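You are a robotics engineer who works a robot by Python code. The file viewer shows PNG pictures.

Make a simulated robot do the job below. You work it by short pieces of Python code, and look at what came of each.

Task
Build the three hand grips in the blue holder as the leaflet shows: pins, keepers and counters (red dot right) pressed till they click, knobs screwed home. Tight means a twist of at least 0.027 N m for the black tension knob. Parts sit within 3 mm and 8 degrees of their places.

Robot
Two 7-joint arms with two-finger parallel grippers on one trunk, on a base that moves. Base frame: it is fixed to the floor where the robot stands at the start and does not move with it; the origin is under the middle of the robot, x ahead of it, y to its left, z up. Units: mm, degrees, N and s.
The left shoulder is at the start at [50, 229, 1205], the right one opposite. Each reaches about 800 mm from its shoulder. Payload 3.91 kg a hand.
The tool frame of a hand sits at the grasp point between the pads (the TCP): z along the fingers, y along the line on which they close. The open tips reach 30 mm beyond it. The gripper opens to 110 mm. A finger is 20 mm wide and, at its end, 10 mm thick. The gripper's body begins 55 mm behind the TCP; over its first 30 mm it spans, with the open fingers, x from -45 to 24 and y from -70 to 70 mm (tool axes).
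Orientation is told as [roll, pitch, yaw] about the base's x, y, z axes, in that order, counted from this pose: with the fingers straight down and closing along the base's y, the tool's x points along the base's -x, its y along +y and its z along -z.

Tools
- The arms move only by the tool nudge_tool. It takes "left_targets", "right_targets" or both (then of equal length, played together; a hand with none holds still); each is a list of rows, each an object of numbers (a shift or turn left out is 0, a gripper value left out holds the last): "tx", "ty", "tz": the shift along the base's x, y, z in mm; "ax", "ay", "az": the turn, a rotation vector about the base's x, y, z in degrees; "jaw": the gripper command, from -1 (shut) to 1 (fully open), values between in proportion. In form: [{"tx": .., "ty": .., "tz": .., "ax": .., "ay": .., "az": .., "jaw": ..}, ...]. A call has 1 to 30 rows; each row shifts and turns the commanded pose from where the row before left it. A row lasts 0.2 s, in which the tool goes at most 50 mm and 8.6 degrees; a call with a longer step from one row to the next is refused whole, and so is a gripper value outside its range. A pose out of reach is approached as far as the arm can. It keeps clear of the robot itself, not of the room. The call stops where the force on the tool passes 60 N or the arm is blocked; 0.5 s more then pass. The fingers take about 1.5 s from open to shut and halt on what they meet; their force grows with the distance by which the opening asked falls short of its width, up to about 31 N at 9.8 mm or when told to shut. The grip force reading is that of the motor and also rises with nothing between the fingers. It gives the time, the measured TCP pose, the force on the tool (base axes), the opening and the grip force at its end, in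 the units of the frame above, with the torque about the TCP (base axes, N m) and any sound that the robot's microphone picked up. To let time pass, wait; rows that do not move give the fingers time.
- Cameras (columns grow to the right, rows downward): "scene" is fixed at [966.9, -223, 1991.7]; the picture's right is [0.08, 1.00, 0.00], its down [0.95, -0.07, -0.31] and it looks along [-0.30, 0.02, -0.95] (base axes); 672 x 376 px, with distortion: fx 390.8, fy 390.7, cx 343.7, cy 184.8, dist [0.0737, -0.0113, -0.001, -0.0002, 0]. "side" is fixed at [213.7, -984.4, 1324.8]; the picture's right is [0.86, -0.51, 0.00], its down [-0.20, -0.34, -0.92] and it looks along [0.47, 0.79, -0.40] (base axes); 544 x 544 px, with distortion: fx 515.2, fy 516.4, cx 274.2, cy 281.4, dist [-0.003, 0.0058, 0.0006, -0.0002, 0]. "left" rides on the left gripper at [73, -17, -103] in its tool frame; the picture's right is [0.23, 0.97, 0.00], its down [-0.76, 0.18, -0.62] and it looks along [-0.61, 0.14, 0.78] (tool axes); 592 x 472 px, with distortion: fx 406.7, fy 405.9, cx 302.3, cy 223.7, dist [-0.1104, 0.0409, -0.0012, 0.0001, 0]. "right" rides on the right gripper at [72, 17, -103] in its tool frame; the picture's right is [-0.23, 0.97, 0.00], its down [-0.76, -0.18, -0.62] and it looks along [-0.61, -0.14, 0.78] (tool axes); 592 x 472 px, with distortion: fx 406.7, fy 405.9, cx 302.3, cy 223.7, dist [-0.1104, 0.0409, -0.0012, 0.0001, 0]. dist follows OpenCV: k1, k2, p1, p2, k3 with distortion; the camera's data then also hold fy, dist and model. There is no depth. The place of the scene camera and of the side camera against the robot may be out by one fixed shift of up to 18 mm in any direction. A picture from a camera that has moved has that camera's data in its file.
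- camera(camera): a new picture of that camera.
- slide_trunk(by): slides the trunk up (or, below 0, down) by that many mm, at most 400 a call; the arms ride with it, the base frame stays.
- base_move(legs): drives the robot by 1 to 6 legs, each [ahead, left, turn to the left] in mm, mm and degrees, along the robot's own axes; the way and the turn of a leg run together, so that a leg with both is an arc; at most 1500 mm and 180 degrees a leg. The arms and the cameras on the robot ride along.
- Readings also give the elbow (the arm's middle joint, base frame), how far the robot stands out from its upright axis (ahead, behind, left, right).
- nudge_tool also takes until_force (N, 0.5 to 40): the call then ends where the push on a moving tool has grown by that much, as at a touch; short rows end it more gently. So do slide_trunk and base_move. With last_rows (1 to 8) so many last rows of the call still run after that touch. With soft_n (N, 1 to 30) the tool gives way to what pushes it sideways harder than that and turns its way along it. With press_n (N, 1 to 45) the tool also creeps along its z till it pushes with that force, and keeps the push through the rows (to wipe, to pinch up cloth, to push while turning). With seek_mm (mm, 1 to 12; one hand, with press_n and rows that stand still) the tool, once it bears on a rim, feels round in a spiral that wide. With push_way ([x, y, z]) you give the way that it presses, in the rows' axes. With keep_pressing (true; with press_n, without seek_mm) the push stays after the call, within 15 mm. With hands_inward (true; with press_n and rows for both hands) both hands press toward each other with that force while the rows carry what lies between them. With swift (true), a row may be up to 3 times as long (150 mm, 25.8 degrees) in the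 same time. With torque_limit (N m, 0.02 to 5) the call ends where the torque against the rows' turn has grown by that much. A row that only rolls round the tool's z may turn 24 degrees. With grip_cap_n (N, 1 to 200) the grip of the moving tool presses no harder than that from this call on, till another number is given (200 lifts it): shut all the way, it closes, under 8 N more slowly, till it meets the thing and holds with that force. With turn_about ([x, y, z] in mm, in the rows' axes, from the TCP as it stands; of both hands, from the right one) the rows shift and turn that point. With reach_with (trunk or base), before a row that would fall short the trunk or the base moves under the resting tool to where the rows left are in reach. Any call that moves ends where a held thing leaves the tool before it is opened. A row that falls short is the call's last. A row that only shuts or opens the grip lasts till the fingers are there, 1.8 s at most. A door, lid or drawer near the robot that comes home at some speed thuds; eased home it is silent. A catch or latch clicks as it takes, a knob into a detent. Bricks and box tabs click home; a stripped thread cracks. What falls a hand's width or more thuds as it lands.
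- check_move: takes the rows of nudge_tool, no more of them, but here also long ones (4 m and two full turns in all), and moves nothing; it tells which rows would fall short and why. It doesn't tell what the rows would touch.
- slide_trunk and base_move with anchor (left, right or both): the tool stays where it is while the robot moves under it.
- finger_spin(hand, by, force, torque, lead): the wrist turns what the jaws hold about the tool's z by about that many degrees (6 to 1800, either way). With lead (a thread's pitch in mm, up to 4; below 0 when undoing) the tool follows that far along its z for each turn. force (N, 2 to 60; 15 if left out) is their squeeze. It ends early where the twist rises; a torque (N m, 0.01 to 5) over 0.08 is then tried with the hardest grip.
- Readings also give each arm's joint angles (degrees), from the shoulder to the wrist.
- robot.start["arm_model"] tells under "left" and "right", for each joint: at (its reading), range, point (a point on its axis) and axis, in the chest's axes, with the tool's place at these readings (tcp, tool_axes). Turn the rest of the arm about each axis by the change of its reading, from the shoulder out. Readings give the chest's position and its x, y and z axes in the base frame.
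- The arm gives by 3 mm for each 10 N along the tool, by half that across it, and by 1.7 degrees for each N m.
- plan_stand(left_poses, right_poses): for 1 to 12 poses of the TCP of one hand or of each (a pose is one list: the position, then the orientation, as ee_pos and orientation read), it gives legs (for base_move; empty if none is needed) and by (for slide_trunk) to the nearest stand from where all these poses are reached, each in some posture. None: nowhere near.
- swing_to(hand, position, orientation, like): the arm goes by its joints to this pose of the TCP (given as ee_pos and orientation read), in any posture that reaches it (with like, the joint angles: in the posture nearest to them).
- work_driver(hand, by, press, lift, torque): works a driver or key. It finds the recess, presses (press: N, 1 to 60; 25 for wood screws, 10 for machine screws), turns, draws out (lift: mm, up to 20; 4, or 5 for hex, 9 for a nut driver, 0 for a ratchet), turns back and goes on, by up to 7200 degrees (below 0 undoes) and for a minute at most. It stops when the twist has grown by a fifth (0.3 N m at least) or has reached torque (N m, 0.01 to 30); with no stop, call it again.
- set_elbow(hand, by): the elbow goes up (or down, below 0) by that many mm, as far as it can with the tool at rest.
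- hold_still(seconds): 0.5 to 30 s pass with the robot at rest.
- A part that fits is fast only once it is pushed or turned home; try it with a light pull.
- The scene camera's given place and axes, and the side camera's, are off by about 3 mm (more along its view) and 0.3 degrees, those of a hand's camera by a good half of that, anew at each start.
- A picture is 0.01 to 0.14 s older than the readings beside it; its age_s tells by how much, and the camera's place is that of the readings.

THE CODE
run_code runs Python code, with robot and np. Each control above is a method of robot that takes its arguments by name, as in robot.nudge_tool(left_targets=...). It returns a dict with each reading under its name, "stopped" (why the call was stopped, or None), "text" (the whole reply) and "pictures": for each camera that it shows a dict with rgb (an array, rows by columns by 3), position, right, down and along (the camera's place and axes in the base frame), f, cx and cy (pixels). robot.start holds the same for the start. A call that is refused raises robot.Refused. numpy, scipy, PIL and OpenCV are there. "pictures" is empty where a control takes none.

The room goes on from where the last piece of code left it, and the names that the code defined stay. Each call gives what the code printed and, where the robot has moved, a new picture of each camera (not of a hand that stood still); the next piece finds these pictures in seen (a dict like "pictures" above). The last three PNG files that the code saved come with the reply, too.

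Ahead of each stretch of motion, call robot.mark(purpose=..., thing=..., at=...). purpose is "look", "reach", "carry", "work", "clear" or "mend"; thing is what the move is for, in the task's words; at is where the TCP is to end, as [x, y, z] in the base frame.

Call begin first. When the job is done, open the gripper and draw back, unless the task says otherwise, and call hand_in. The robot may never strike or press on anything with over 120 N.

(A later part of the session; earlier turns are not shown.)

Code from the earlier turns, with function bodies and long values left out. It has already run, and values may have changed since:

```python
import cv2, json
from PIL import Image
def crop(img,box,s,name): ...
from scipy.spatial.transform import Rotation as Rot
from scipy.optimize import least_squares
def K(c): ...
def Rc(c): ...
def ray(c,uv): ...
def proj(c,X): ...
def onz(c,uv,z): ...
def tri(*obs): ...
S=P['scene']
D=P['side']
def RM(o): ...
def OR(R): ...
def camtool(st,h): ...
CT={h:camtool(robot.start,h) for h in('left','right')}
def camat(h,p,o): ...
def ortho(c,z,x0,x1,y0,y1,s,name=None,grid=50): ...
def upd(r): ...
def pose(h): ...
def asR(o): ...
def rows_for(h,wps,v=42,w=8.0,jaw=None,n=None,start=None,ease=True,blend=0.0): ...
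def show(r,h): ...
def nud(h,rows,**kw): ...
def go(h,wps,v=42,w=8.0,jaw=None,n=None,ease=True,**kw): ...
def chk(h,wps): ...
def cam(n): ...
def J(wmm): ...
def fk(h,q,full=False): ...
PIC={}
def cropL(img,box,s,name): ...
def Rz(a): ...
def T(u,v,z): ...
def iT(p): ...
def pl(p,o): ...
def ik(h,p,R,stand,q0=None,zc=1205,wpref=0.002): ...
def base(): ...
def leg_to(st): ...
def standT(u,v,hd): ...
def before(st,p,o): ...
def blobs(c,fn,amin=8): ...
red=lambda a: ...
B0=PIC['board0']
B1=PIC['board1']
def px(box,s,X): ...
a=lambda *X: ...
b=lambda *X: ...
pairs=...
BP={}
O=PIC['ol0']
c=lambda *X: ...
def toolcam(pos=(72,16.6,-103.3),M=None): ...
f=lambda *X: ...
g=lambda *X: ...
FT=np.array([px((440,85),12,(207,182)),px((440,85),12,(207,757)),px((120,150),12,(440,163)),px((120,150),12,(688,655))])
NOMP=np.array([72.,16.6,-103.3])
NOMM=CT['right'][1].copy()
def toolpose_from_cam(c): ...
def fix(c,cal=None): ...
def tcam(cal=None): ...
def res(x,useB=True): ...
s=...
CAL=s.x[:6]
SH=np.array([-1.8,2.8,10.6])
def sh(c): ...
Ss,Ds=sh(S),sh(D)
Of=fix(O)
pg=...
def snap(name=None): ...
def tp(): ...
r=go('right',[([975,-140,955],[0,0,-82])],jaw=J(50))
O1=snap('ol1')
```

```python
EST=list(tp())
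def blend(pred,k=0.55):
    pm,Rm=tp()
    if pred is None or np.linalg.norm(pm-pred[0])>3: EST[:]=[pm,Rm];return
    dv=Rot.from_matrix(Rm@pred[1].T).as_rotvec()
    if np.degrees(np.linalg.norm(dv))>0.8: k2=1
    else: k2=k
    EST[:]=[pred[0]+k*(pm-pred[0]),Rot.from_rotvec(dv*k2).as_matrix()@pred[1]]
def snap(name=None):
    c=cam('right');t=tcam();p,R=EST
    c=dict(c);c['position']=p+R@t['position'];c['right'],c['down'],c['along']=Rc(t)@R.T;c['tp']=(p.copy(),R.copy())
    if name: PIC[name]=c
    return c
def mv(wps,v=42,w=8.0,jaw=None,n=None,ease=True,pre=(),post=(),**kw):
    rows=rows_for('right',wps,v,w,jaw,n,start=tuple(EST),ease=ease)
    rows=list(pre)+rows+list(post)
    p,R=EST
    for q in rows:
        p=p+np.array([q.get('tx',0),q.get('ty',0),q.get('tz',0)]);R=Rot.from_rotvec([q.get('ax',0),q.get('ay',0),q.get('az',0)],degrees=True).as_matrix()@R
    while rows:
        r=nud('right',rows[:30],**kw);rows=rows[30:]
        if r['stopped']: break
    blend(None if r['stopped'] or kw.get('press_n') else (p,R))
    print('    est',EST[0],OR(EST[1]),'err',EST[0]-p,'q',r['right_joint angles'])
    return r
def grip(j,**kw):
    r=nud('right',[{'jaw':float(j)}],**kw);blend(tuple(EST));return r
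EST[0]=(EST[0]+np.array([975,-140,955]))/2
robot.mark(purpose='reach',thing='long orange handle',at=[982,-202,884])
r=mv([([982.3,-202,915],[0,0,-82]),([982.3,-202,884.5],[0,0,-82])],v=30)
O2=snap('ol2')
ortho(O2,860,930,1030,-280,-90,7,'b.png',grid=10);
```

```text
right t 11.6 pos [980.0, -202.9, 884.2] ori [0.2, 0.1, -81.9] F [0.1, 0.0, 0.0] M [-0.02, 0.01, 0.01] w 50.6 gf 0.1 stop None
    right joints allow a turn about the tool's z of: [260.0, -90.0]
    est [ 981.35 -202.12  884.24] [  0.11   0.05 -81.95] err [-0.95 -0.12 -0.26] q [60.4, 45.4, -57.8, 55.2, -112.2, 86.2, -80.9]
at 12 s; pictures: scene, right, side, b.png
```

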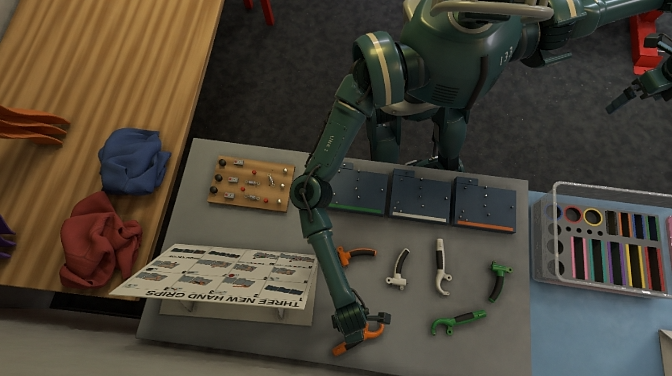

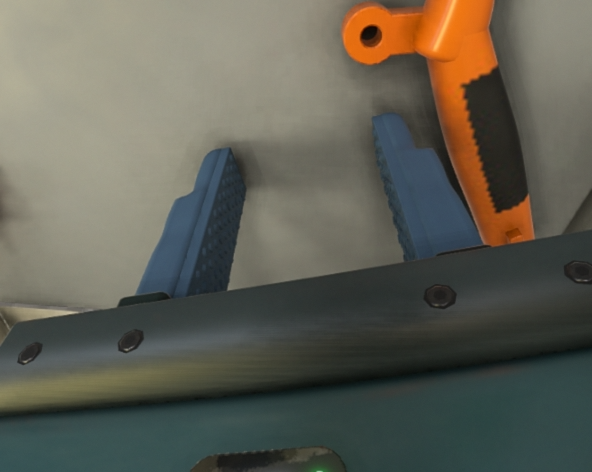

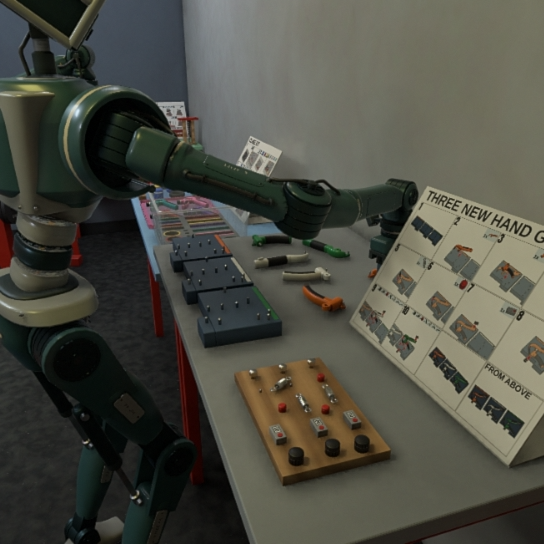

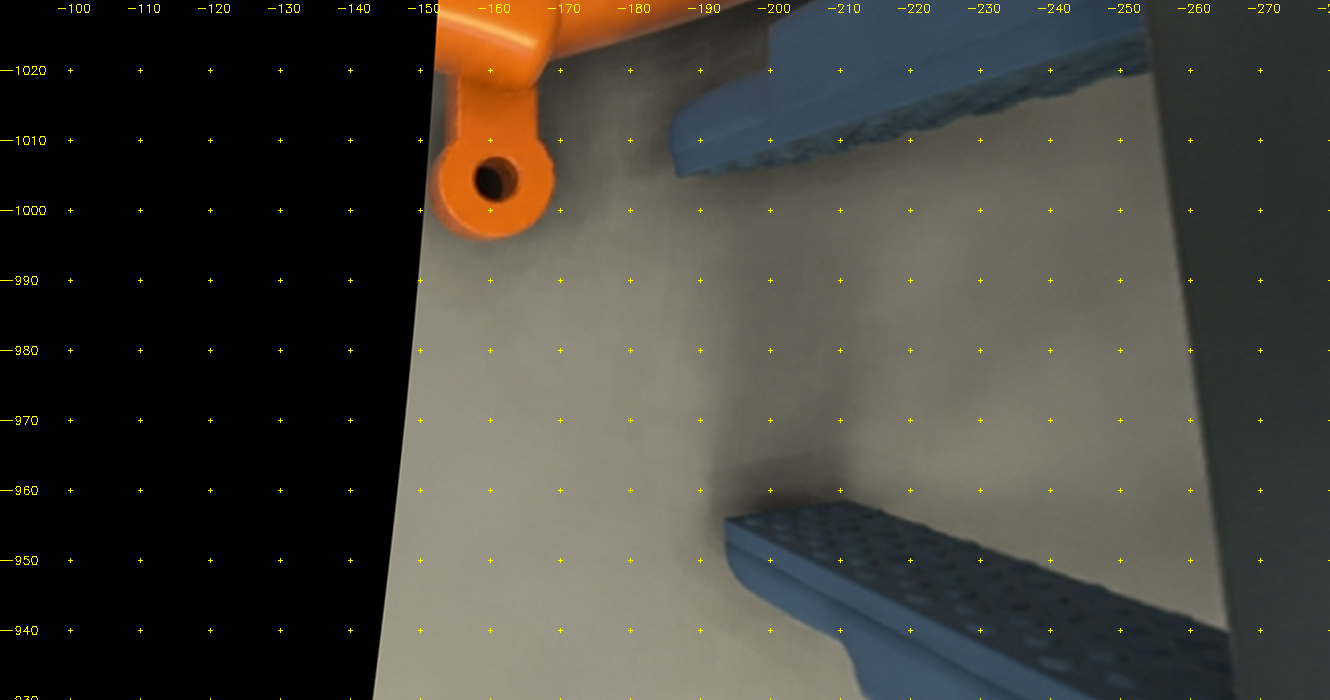

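```python
print(r['text'])
ortho(O2,860,980,1080,-290,-140,8,'a.png',grid=10);
sc=cam('scene');sd=cam('side')
cropL(sc['rgb'],(290,270,460,376),8,'b.png')
cropL(sd['rgb'],(0,200,280,544),4,'c.png')
```

```text
time_s: 11.6
left_ee_pos: [528.3, 528.8, 1149.2]
left_orientation: [-0.1, -0.1, 12.5]
left_wrist_force: [0.8, -0.5, -0.2]
left_moment: [-0.02, -0.01, -0.02]
left_grip_width: 110.2
left_grip_force: 0.1
left_joint angles: [114.6, 93.1, -83.4, 129.0, -70.2, 114.6, -139.8]
left_elbow: [282.5, 639.8, 1206.1]
right_ee_pos: [980.0, -202.9, 884.2]
right_orientation: [0.2, 0.1, -81.9]
right_wrist_force: [0.1, 0.0, 0.0]
right_moment: [-0.02, 0.01, 0.01]
right_grip_width: 50.6
right_grip_force: 0.1
right_joint angles: [60.4, 45.4, -57.8, 55.2, -112.2, 86.2, -80.9]
right_elbow: [688.9, -273.5, 1100.1]
right joints allow a turn about the tool's z of: [260.0, -90.0]
trunk travel left (down, up): [-425.0, 78.0]
robot x, y, heading: [346.6, 96.9, 12.7]
stands out: [613.0, 295.0, 602.0, 508.0]
chest position: [346.5, 100.8, 1204.3]
chest axes: [[0.9766, 0.2149, 0.0], [-0.2149, 0.9766, 0.0], [0.0, 0.0, 1.0]]
at 12 s; pictures: a.png, b.png, c.png
```

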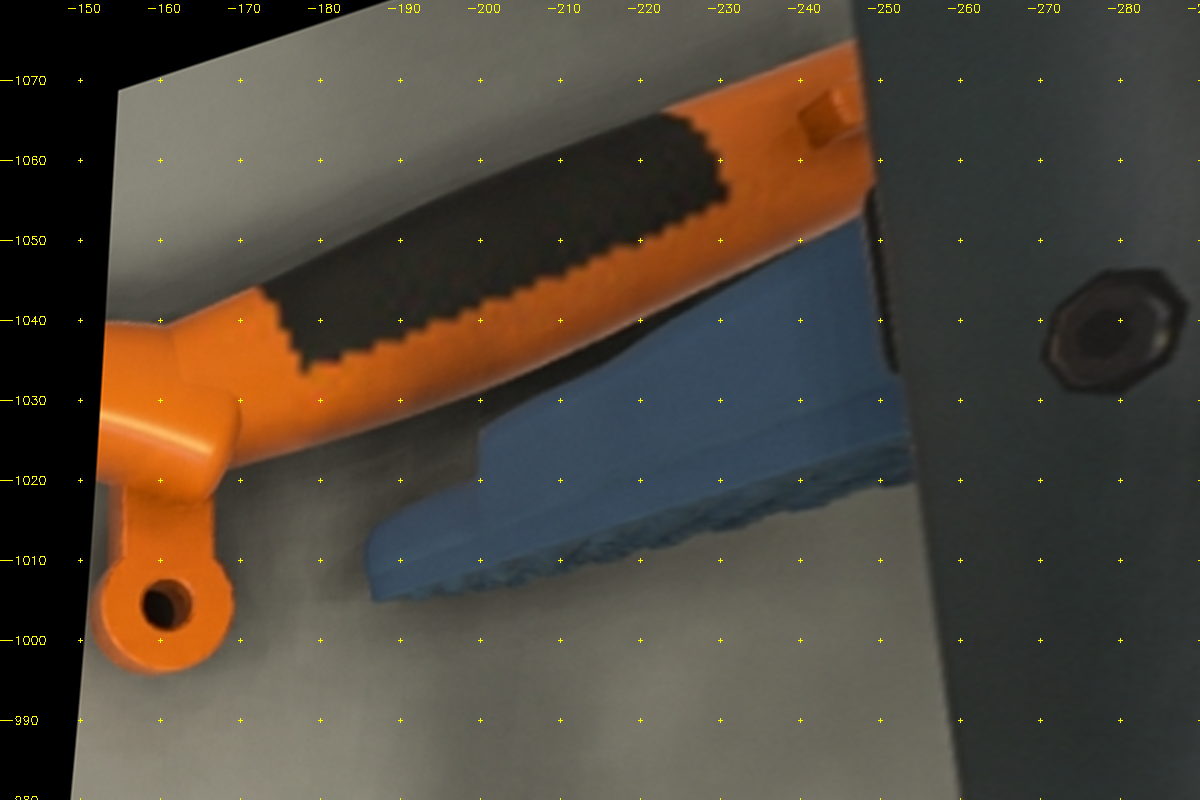

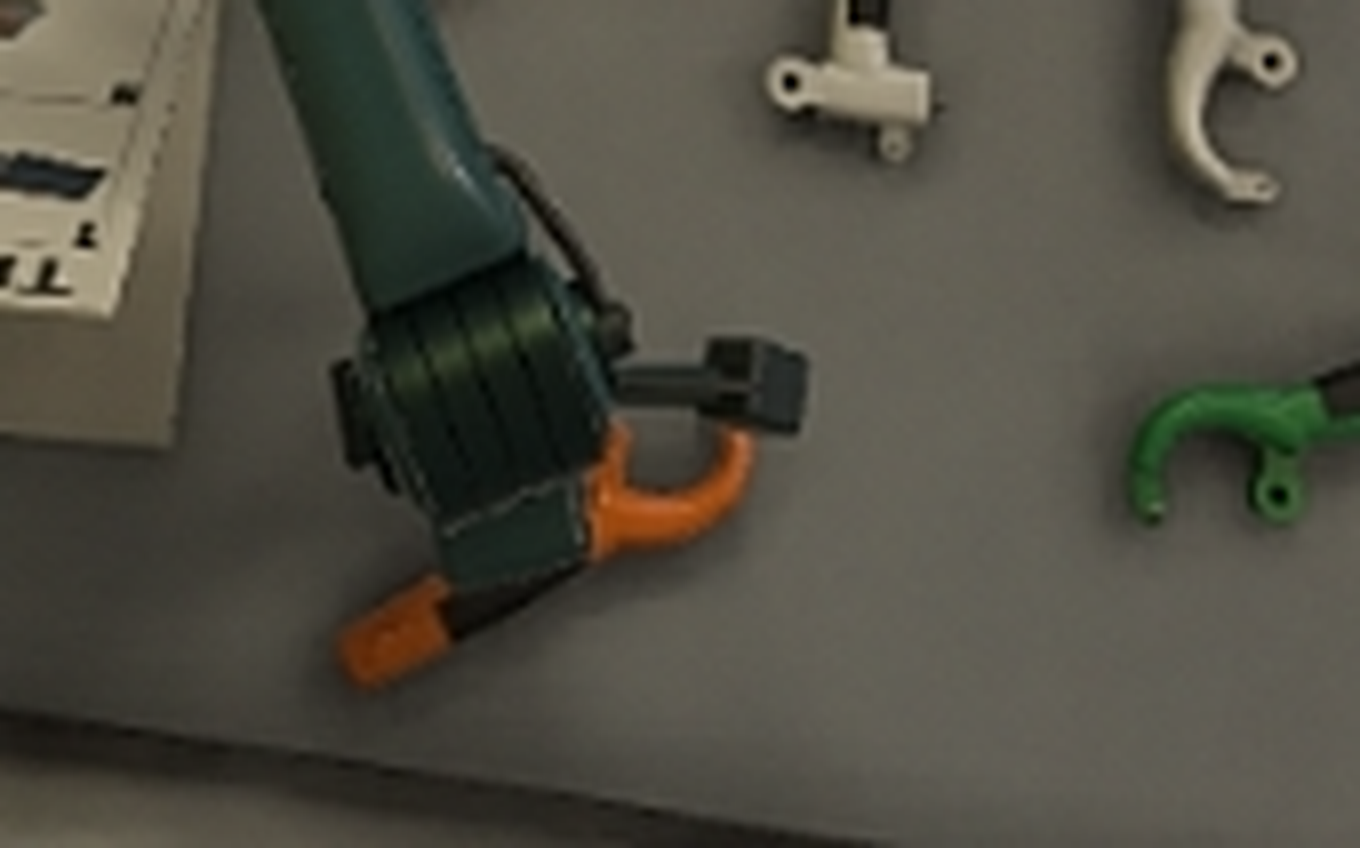

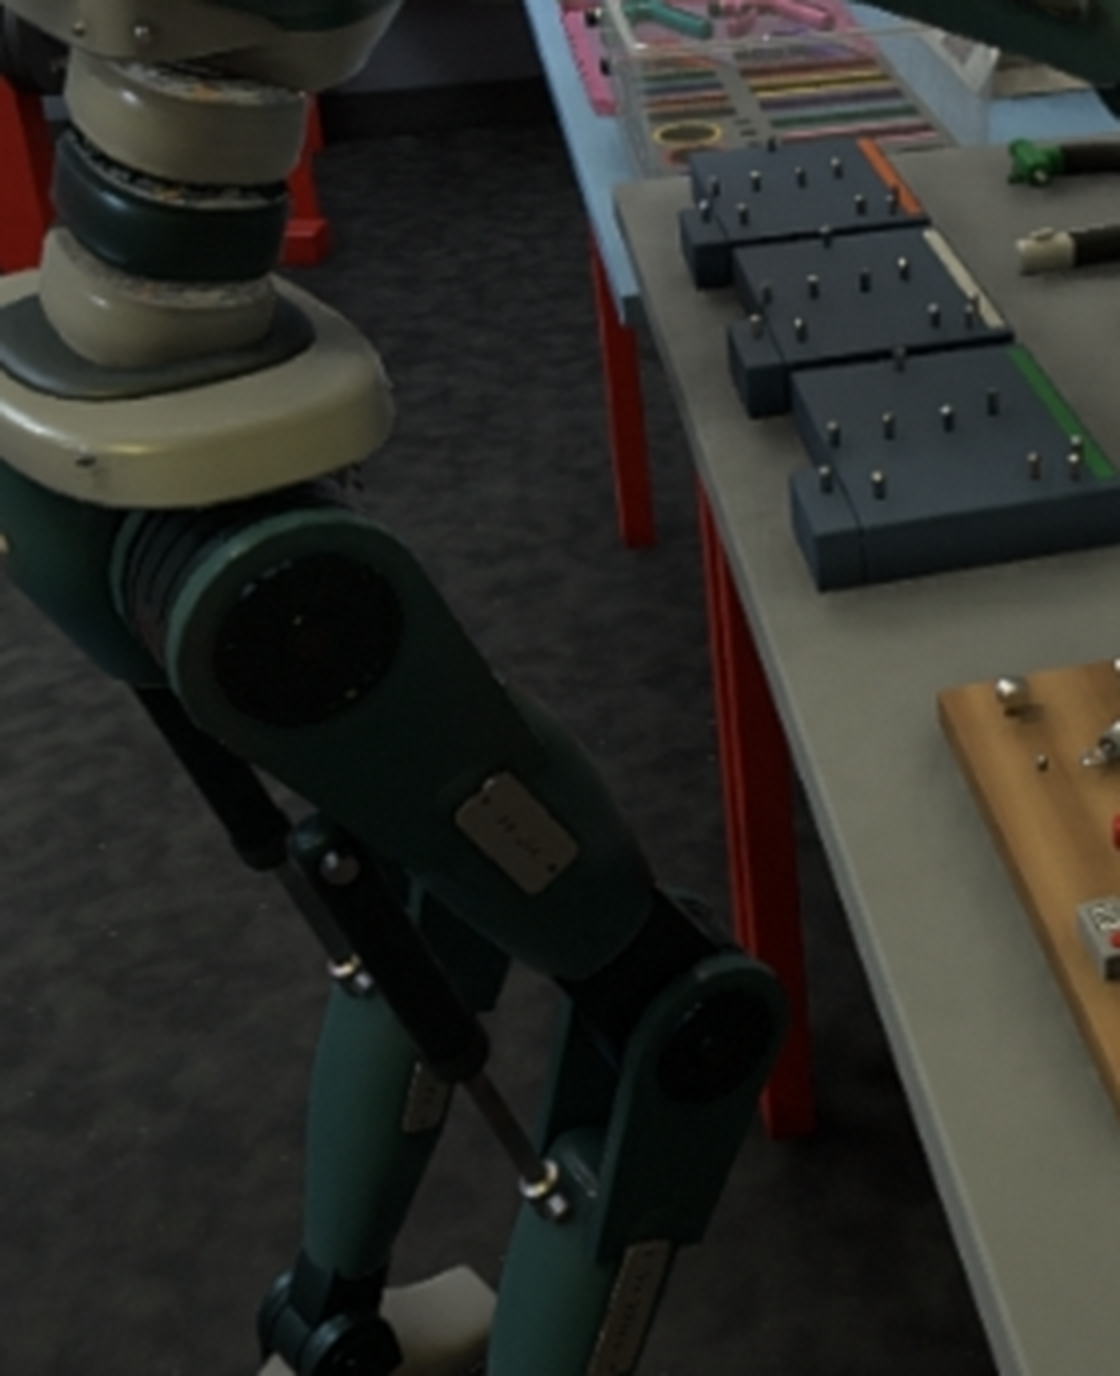

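```python
print('far edge hand',iT(onz(Of,[(559,0),(456,253),(510,126)],850)))
print('far edge scene',iT(onz(Ss,[(137,337),px((290,270),8,(0,710)),px((290,270),8,(800,835))],850)))
im=np.clip(S['rgb'].astype(float)*2,0,255).astype(np.uint8)
cropL(im,(0,260,360,376),4,'a.png')
im=np.clip(D['rgb'].astype(float)*1.5,0,255).astype(np.uint8)
cropL(im,(150,0,544,300),3.5,'b.png')
cropL(O1['rgb'],(400,0,592,280),4,'c.png')
```

```text
far edge hand [[1123.78  164.32  850.  ]
 [1125.71  -55.25  850.  ]
 [1125.49   76.03  850.  ]]
far edge scene [[1122.81 -555.38  850.  ]
 [1126.4  -141.01  850.  ]
 [1128.23  127.74  850.  ]]
at 12 s; pictures: a.png, b.png, c.png
```

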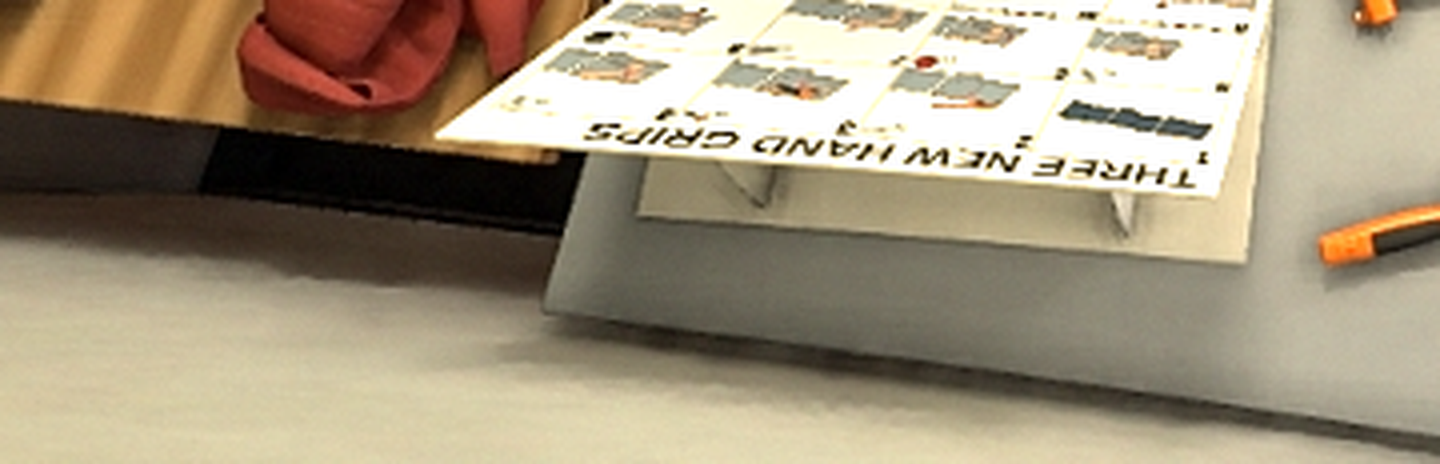

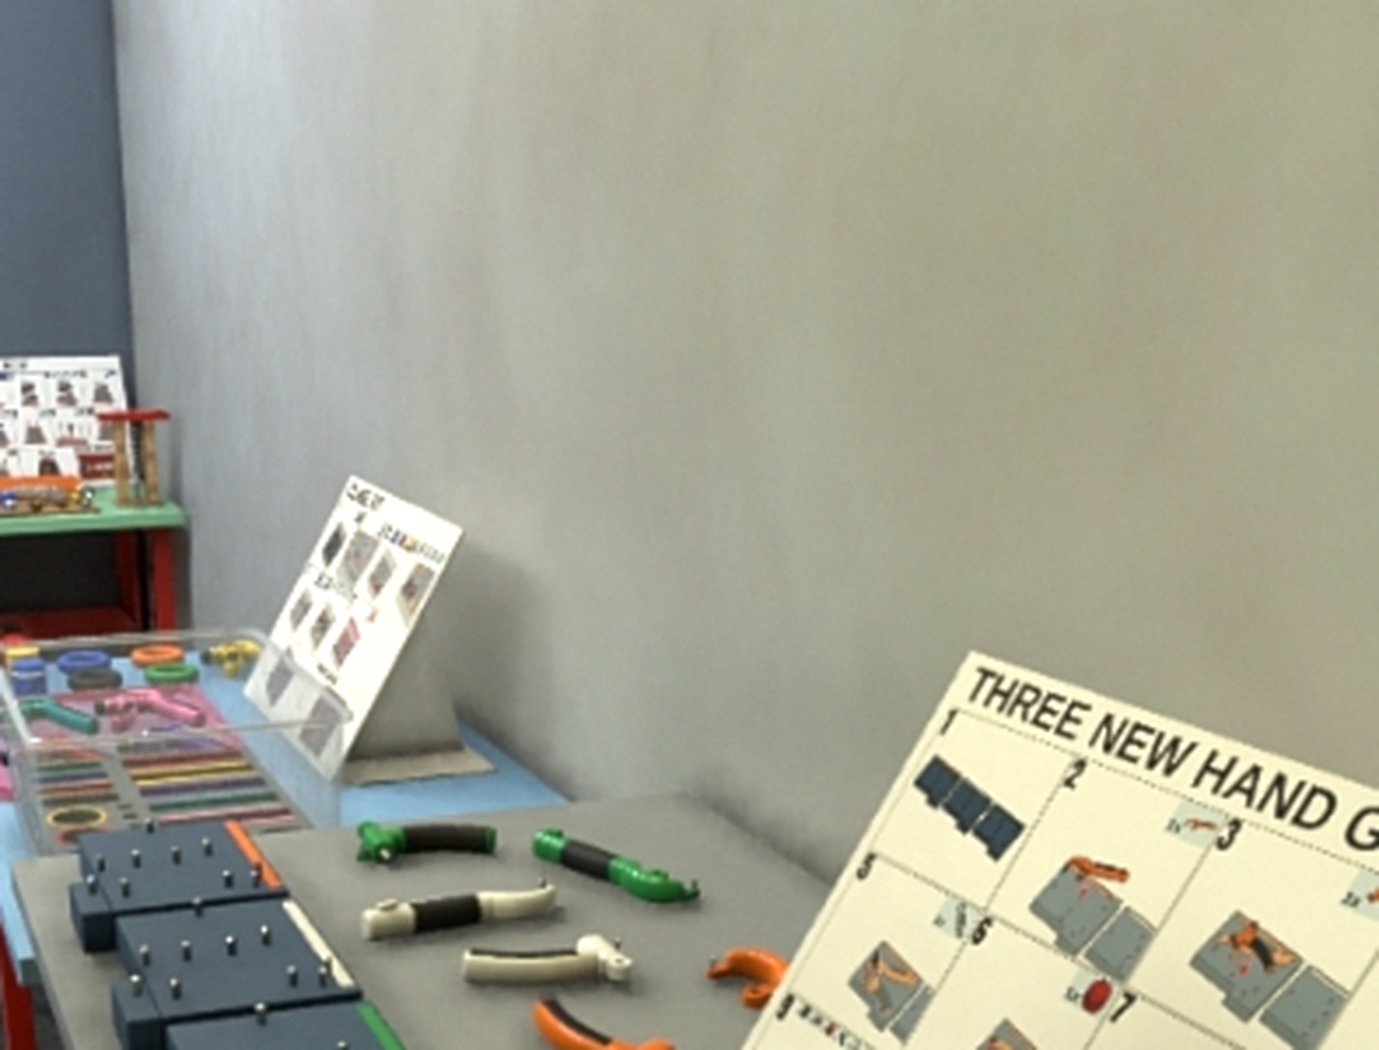

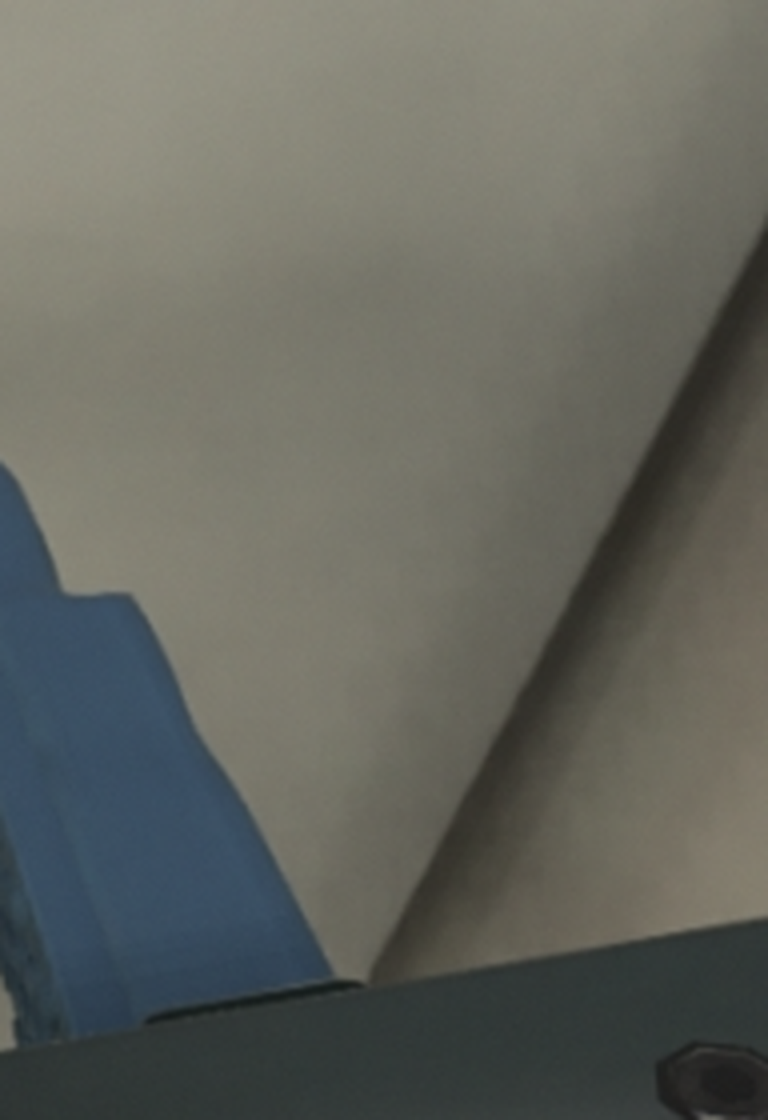

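```python
for z in(0,80,120):
    print(z,iT(onz(Ss,[px((0,260),4,(300,199)),px((0,260),4,(555,237))],z)).ravel())
print('corner line',iT(onz(Ss,[px((0,260),4,(0,196))],600)),iT(onz(Ss,[px((0,260),4,(200,192))],100)))
for uv in[(110,0),(125,250),(133,400)]:
    d=ray(Ds,px((150,0),3.5,uv));print(iT(Ds['position']),iT(d/np.linalg.norm(d[:2])))
print('green table',iT(onz(Ds,[px((150,0),3.5,(185,515))],800)))
print('blue far edge',iT(onz(Ds,[px((150,0),3.5,(570,800)),px((150,0),3.5,(462,722))],750)),iT(onz(Ds,[px((150,0),3.5,(570,800))],780)))
cropL(np.clip(S['rgb'].astype(float)*4,0,255).astype(np.uint8),(0,275,160,345),9,'a.png')
```

```text
0 [ 1135.08 -1276.58     0.    1143.59  -973.79     0.  ]
80 [ 1129.27 -1226.09    80.    1137.45  -935.4     80.  ]
120 [ 1126.37 -1200.85   120.    1134.37  -916.21   120.  ]
corner line [[ 1114.76 -1130.73   600.  ]] [[ 1132.41 -1322.2    100.  ]]
[ 412.95 -915.37 1335.4 ] [0.17 0.99 0.09]
[ 412.95 -915.37 1335.4 ] [ 0.16  0.99 -0.02]
[ 412.95 -915.37 1335.4 ] [ 0.16  0.99 -0.09]
green table [[1076.7  2560.64  800.  ]]
blue far edge [[1144.25  807.18  750.  ]
 [1140.19 1147.59  750.  ]] [[1106.77  718.9   780.  ]]
at 12 s; pictures: a.png
```

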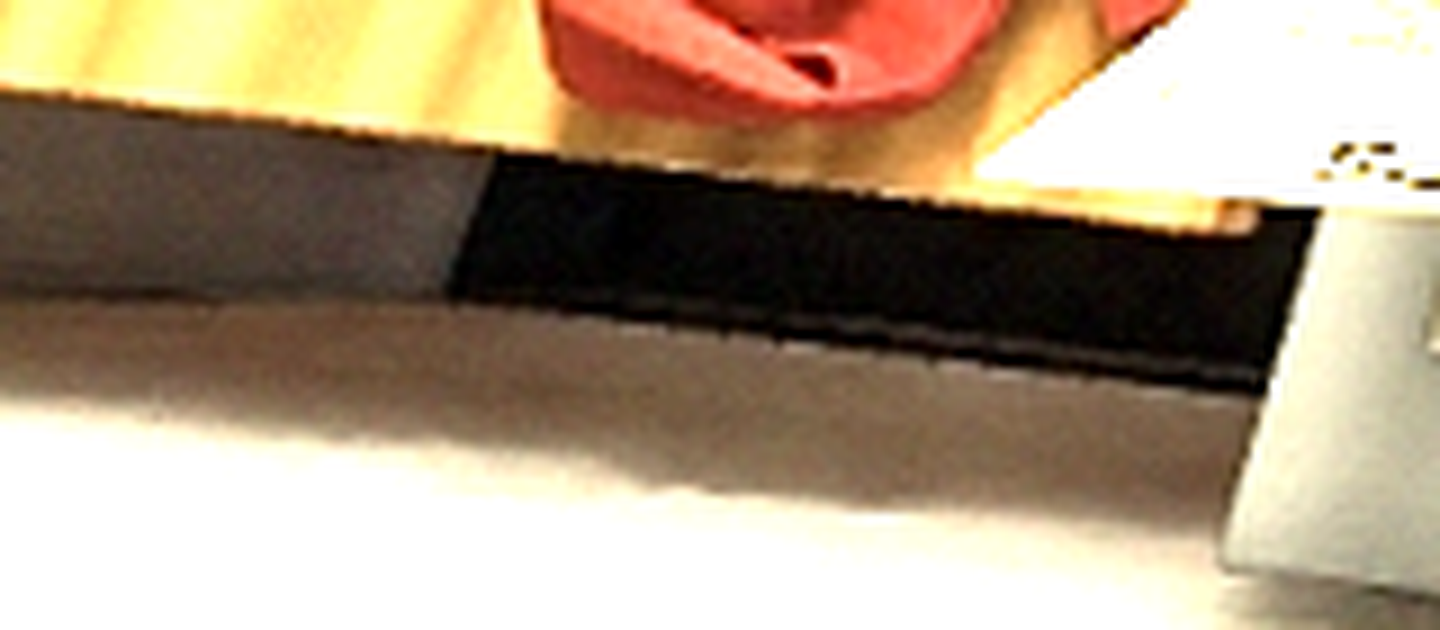

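```python
robot.mark(purpose='mend',thing='long orange handle',at=[1009,-213,884])
chk('right',[([981,-202,917],[0,0,-82]),([1009,-213,917],[0,0,-70]),([1009,-213,884],[0,0,-70])])
p0=EST[0].copy()
up=rows_for('right',[([p0[0]-1,p0[1],917],[0,0,-82])],v=25,start=tuple(EST))
over=rows_for('right',[([1009,-213,917],[0,0,-70])],n=4,jaw=1,start=(np.array([p0[0]-1,p0[1],917]),RM([0,0,-82])))
def run(rows,**kw):
    p,R=EST
    for q in rows:
        p=p+np.array([q.get('tx',0),q.get('ty',0),q.get('tz',0)]);R=Rot.from_rotvec([q.get('ax',0),q.get('ay',0),q.get('az',0)],degrees=True).as_matrix()@R
    rows=list(rows)
    while rows:
        r=nud('right',rows[:30],**kw);rows=rows[30:]
        if r['stopped']: break
    blend(None if r['stopped'] or kw.get('press_n') else (p,R))
    print('    est',EST[0],OR(EST[1]),'err',EST[0]-p,'q',r['right_joint angles'])
    return r
def chain(*segs):
    """segs: (wps, dict of rows_for options); one list of rows from the present estimate"""
    p,R=EST;rows=[]
    for wps,o in segs:
        rows+=rows_for('right',wps,start=(p,R),**o)
        for wp in wps:
            if wp[0] is not None: p=np.array(wp[0],float)
            if wp[1] is not None: R=asR(wp[1])
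    return rows
r=run(up+over)
O3=snap('ol3')
ortho(O3,860,940,1100,-290,-130,7,'a.png',grid=10);
```

```text
every row is in reach
right t 13.5 pos [1011.0, -214.0, 918.0] ori [0.2, -0.1, -70.0] F [0.1, 0.0, 0.2] M [-0.01, -0.02, -0.02] w 109.8 gf 0.0 stop None
    right joints allow a turn about the tool's z of: [280.0, -70.0]
    est [1009.91 -213.11  917.59] [  0.1   -0.14 -69.98] err [ 0.91 -0.11  0.59] q [68.4, 40.8, -59.6, 42.7, -112.7, 88.3, -99.8]
at 14 s; pictures: scene, right, side, a.png
```

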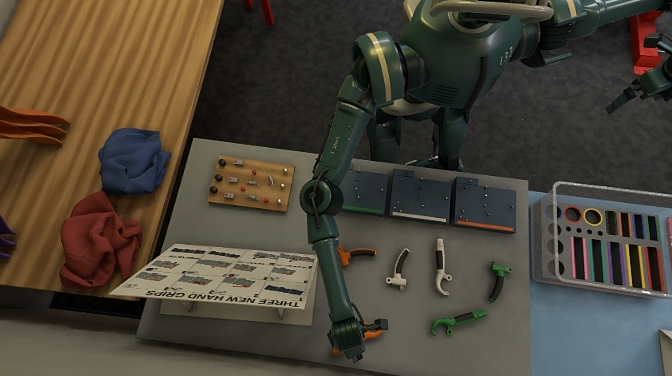

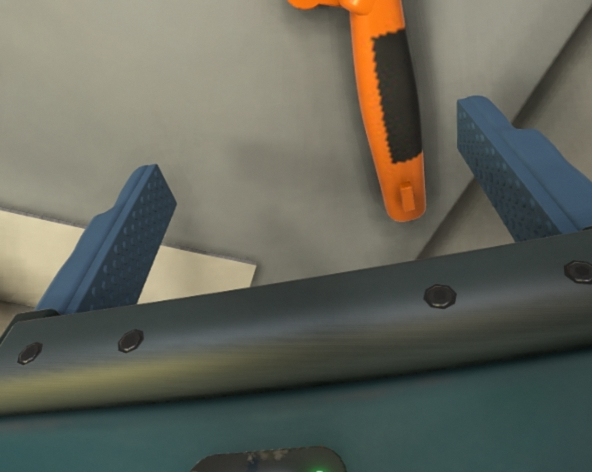

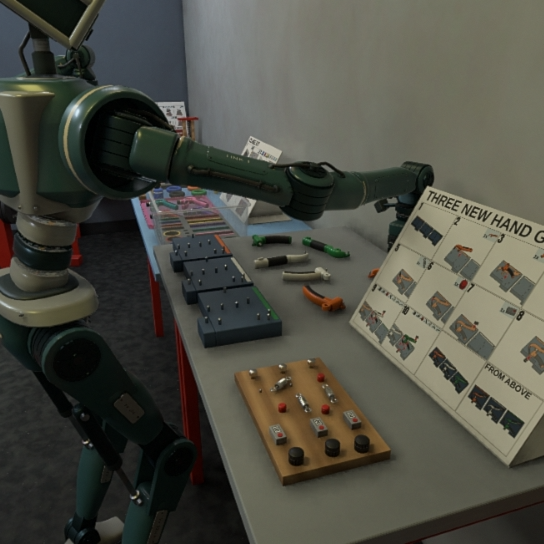

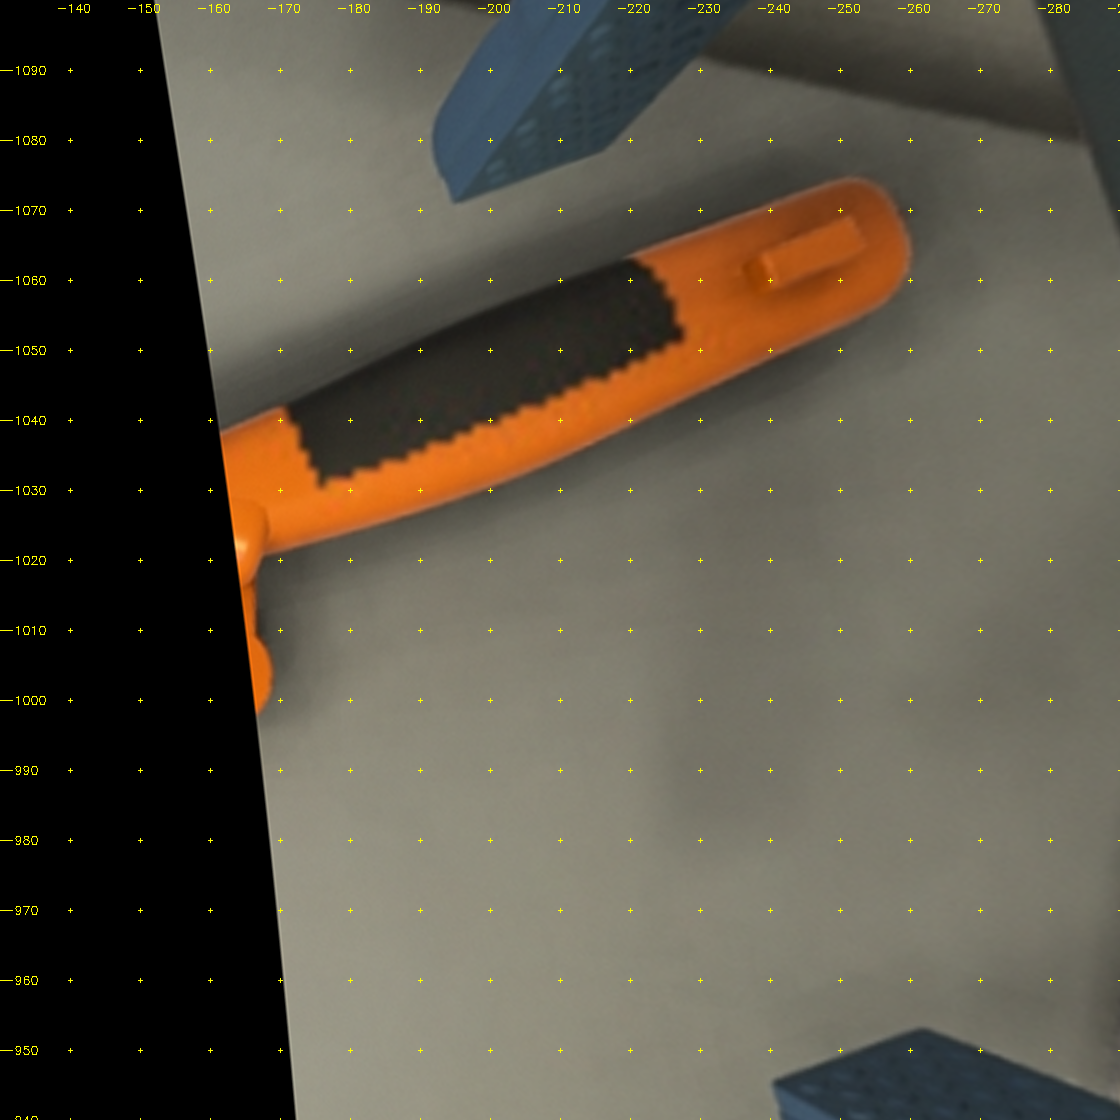

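```python
robot.mark(purpose='reach',thing='long orange handle',at=[1009,-213,884])
r=run(chain(([([1009,-213,883.5],[0,0,-70])],dict(v=14))))
c_=snap('ol4')
m=(c_['rgb'][...,0]>150)&(c_['rgb'][...,2]<60);print(m.sum(),np.argwhere(m).mean(0))
if m.sum()>1000 and not r['stopped']:
    r=grip(-1)
O5=snap('ol5')
ortho(O5,860,950,1060,-290,-140,8,'a.png',grid=10);
```

```text
right t 14.8 pos [1011.0, -212.7, 885.0] ori [-0.3, -0.1, -70.1] F [-0.3, 0.8, 1.6] M [-0.01, 0.02, -0.01] w 109.8 gf 0.0 stop None
    right joints allow a turn about the tool's z of: [280.0, -70.0]
    est [1010.17 -212.63  884.2 ] [ -0.22  -0.05 -70.02] err [1.17 0.37 0.7 ] q [66.5, 38.2, -60.2, 37.6, -112.7, 84.5, -101.8]
10374 [ 83.62 380.26]
right t 16.3 pos [1011.1, -212.6, 884.9] ori [-0.3, -0.1, -70.1] F [0.0, 0.9, 0.3] M [0.03, -0.03, 0.01] w 22.9 gf 30.7 stop None
    right joints allow a turn about the tool's z of: [280.0, -70.0]
at 16 s; pictures: scene, right, side, a.png
```

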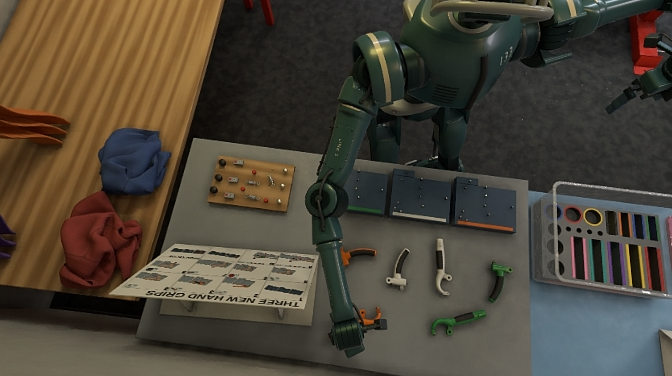

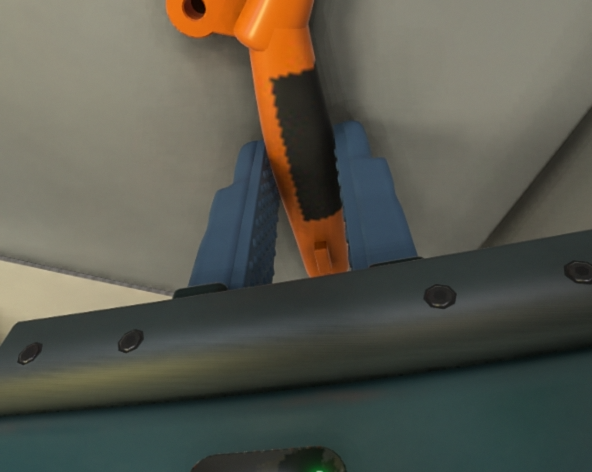

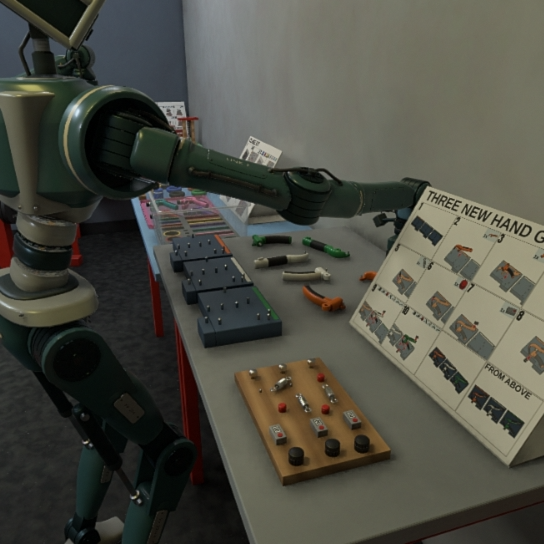

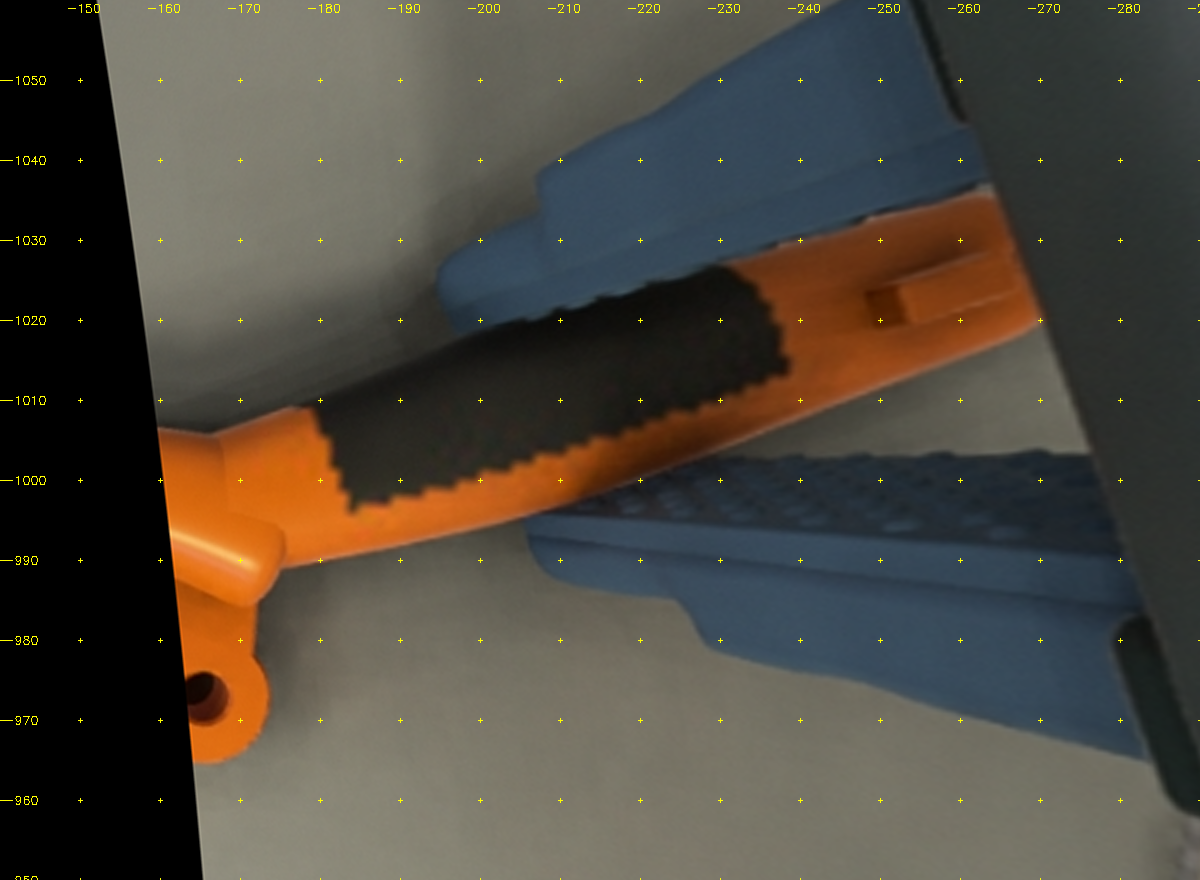

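```python
def fr(o,hd):
    """plane frame: origin o (x,y), first axis at heading hd, second axis 90 deg to its left"""
    return np.array([o[0],o[1],hd],float)
def f2w(F,P2):
    P2=np.array(P2,float);return P2@Rz(F[2])[:2,:2].T+F[:2]
def w2f(F,P2):
    return (np.array(P2,float)[...,:2]-F[:2])@Rz(F[2])[:2,:2]
def view(c,z,F,a0,a1,l0,l1,s,name=None,grid=10,pts=(),lines=(),gain=1.0):
    """top view on plane z in frame F: first axis to the right, second axis up"""
    A,L=np.meshgrid(a0+(np.arange(int((a1-a0)*s)))/s,l1-(np.arange(int((l1-l0)*s)))/s)
    W=f2w(F,np.c_[A.ravel(),L.ravel()]);X=np.c_[W,np.full(len(W),z)]
    uv=proj(c,X).reshape(A.shape+(2,)).astype(np.float32)
    im=cv2.remap(c['rgb'],uv[...,0],uv[...,1],cv2.INTER_CUBIC)
    if gain!=1: im=np.clip(im*float(gain),0,255).astype(np.uint8)
    tp_=lambda q:(int(round((q[0]-a0)*s*8)),int(round((l1-q[1])*s*8)))
    if grid:
        for l in np.arange(np.ceil(l0/grid)*grid,l1,grid):
            cv2.putText(im,'%d'%l,(2,int((l1-l)*s)+4),0,0.4,(255,255,0),1)
            for a_ in np.arange(np.ceil(a0/grid)*grid,a1,grid):
                cv2.drawMarker(im,(int(round((a_-a0)*s)),int(round((l1-l)*s))),(255,255,0),cv2.MARKER_CROSS,5,1)
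        for a_ in np.arange(np.ceil(a0/grid)*grid,a1,grid): cv2.putText(im,'%d'%a_,(int((a_-a0)*s)-10,12),0,0.4,(255,255,0),1)
    for q in pts: cv2.circle(im,tp_(q),int((q[2] if len(q)>2 else 0.3)*s*8),(0,255,255),1,cv2.LINE_AA,3)
    for ln in lines: cv2.polylines(im,[np.array([tp_(q) for q in ln],np.int32)],False,(0,255,255),1,cv2.LINE_AA,3)
    if name: Image.fromarray(im).save(name)
    return im
F1=fr((954.4,-151.0),-81.8)
im=view(O1,860,F1,-55,120,-15,45,8,grid=0).astype(float)
m=((im[...,0]-im[...,2]>70)|(im.sum(2)<190)).astype(np.uint8)
m=cv2.morphologyEx(m,cv2.MORPH_CLOSE,np.ones((7,7)));m[:,int(170*8):]=0
cs,_=cv2.findContours(m,cv2.RETR_EXTERNAL,cv2.CHAIN_APPROX_NONE);cc=max(cs,key=len)[:,0,:]
LONG=np.c_[cc[:,0]/8-55,45-cc[:,1]/8][::6]
view(O1,860,F1,-55,120,-15,45,8,'a.png',lines=[LONG])
F5=fr((972.7,-165.4),-71.2)
view(O5,860,F5,-55,120,-15,45,8,'b.png',lines=[LONG],pts=[(0,0,3.2)])
view(Ss,862,fr((952,-152),-81.8),-55,120,-15,45,8,'c.png',lines=[LONG]);
```

```text
at 16 s; pictures: a.png, b.png, c.png
```

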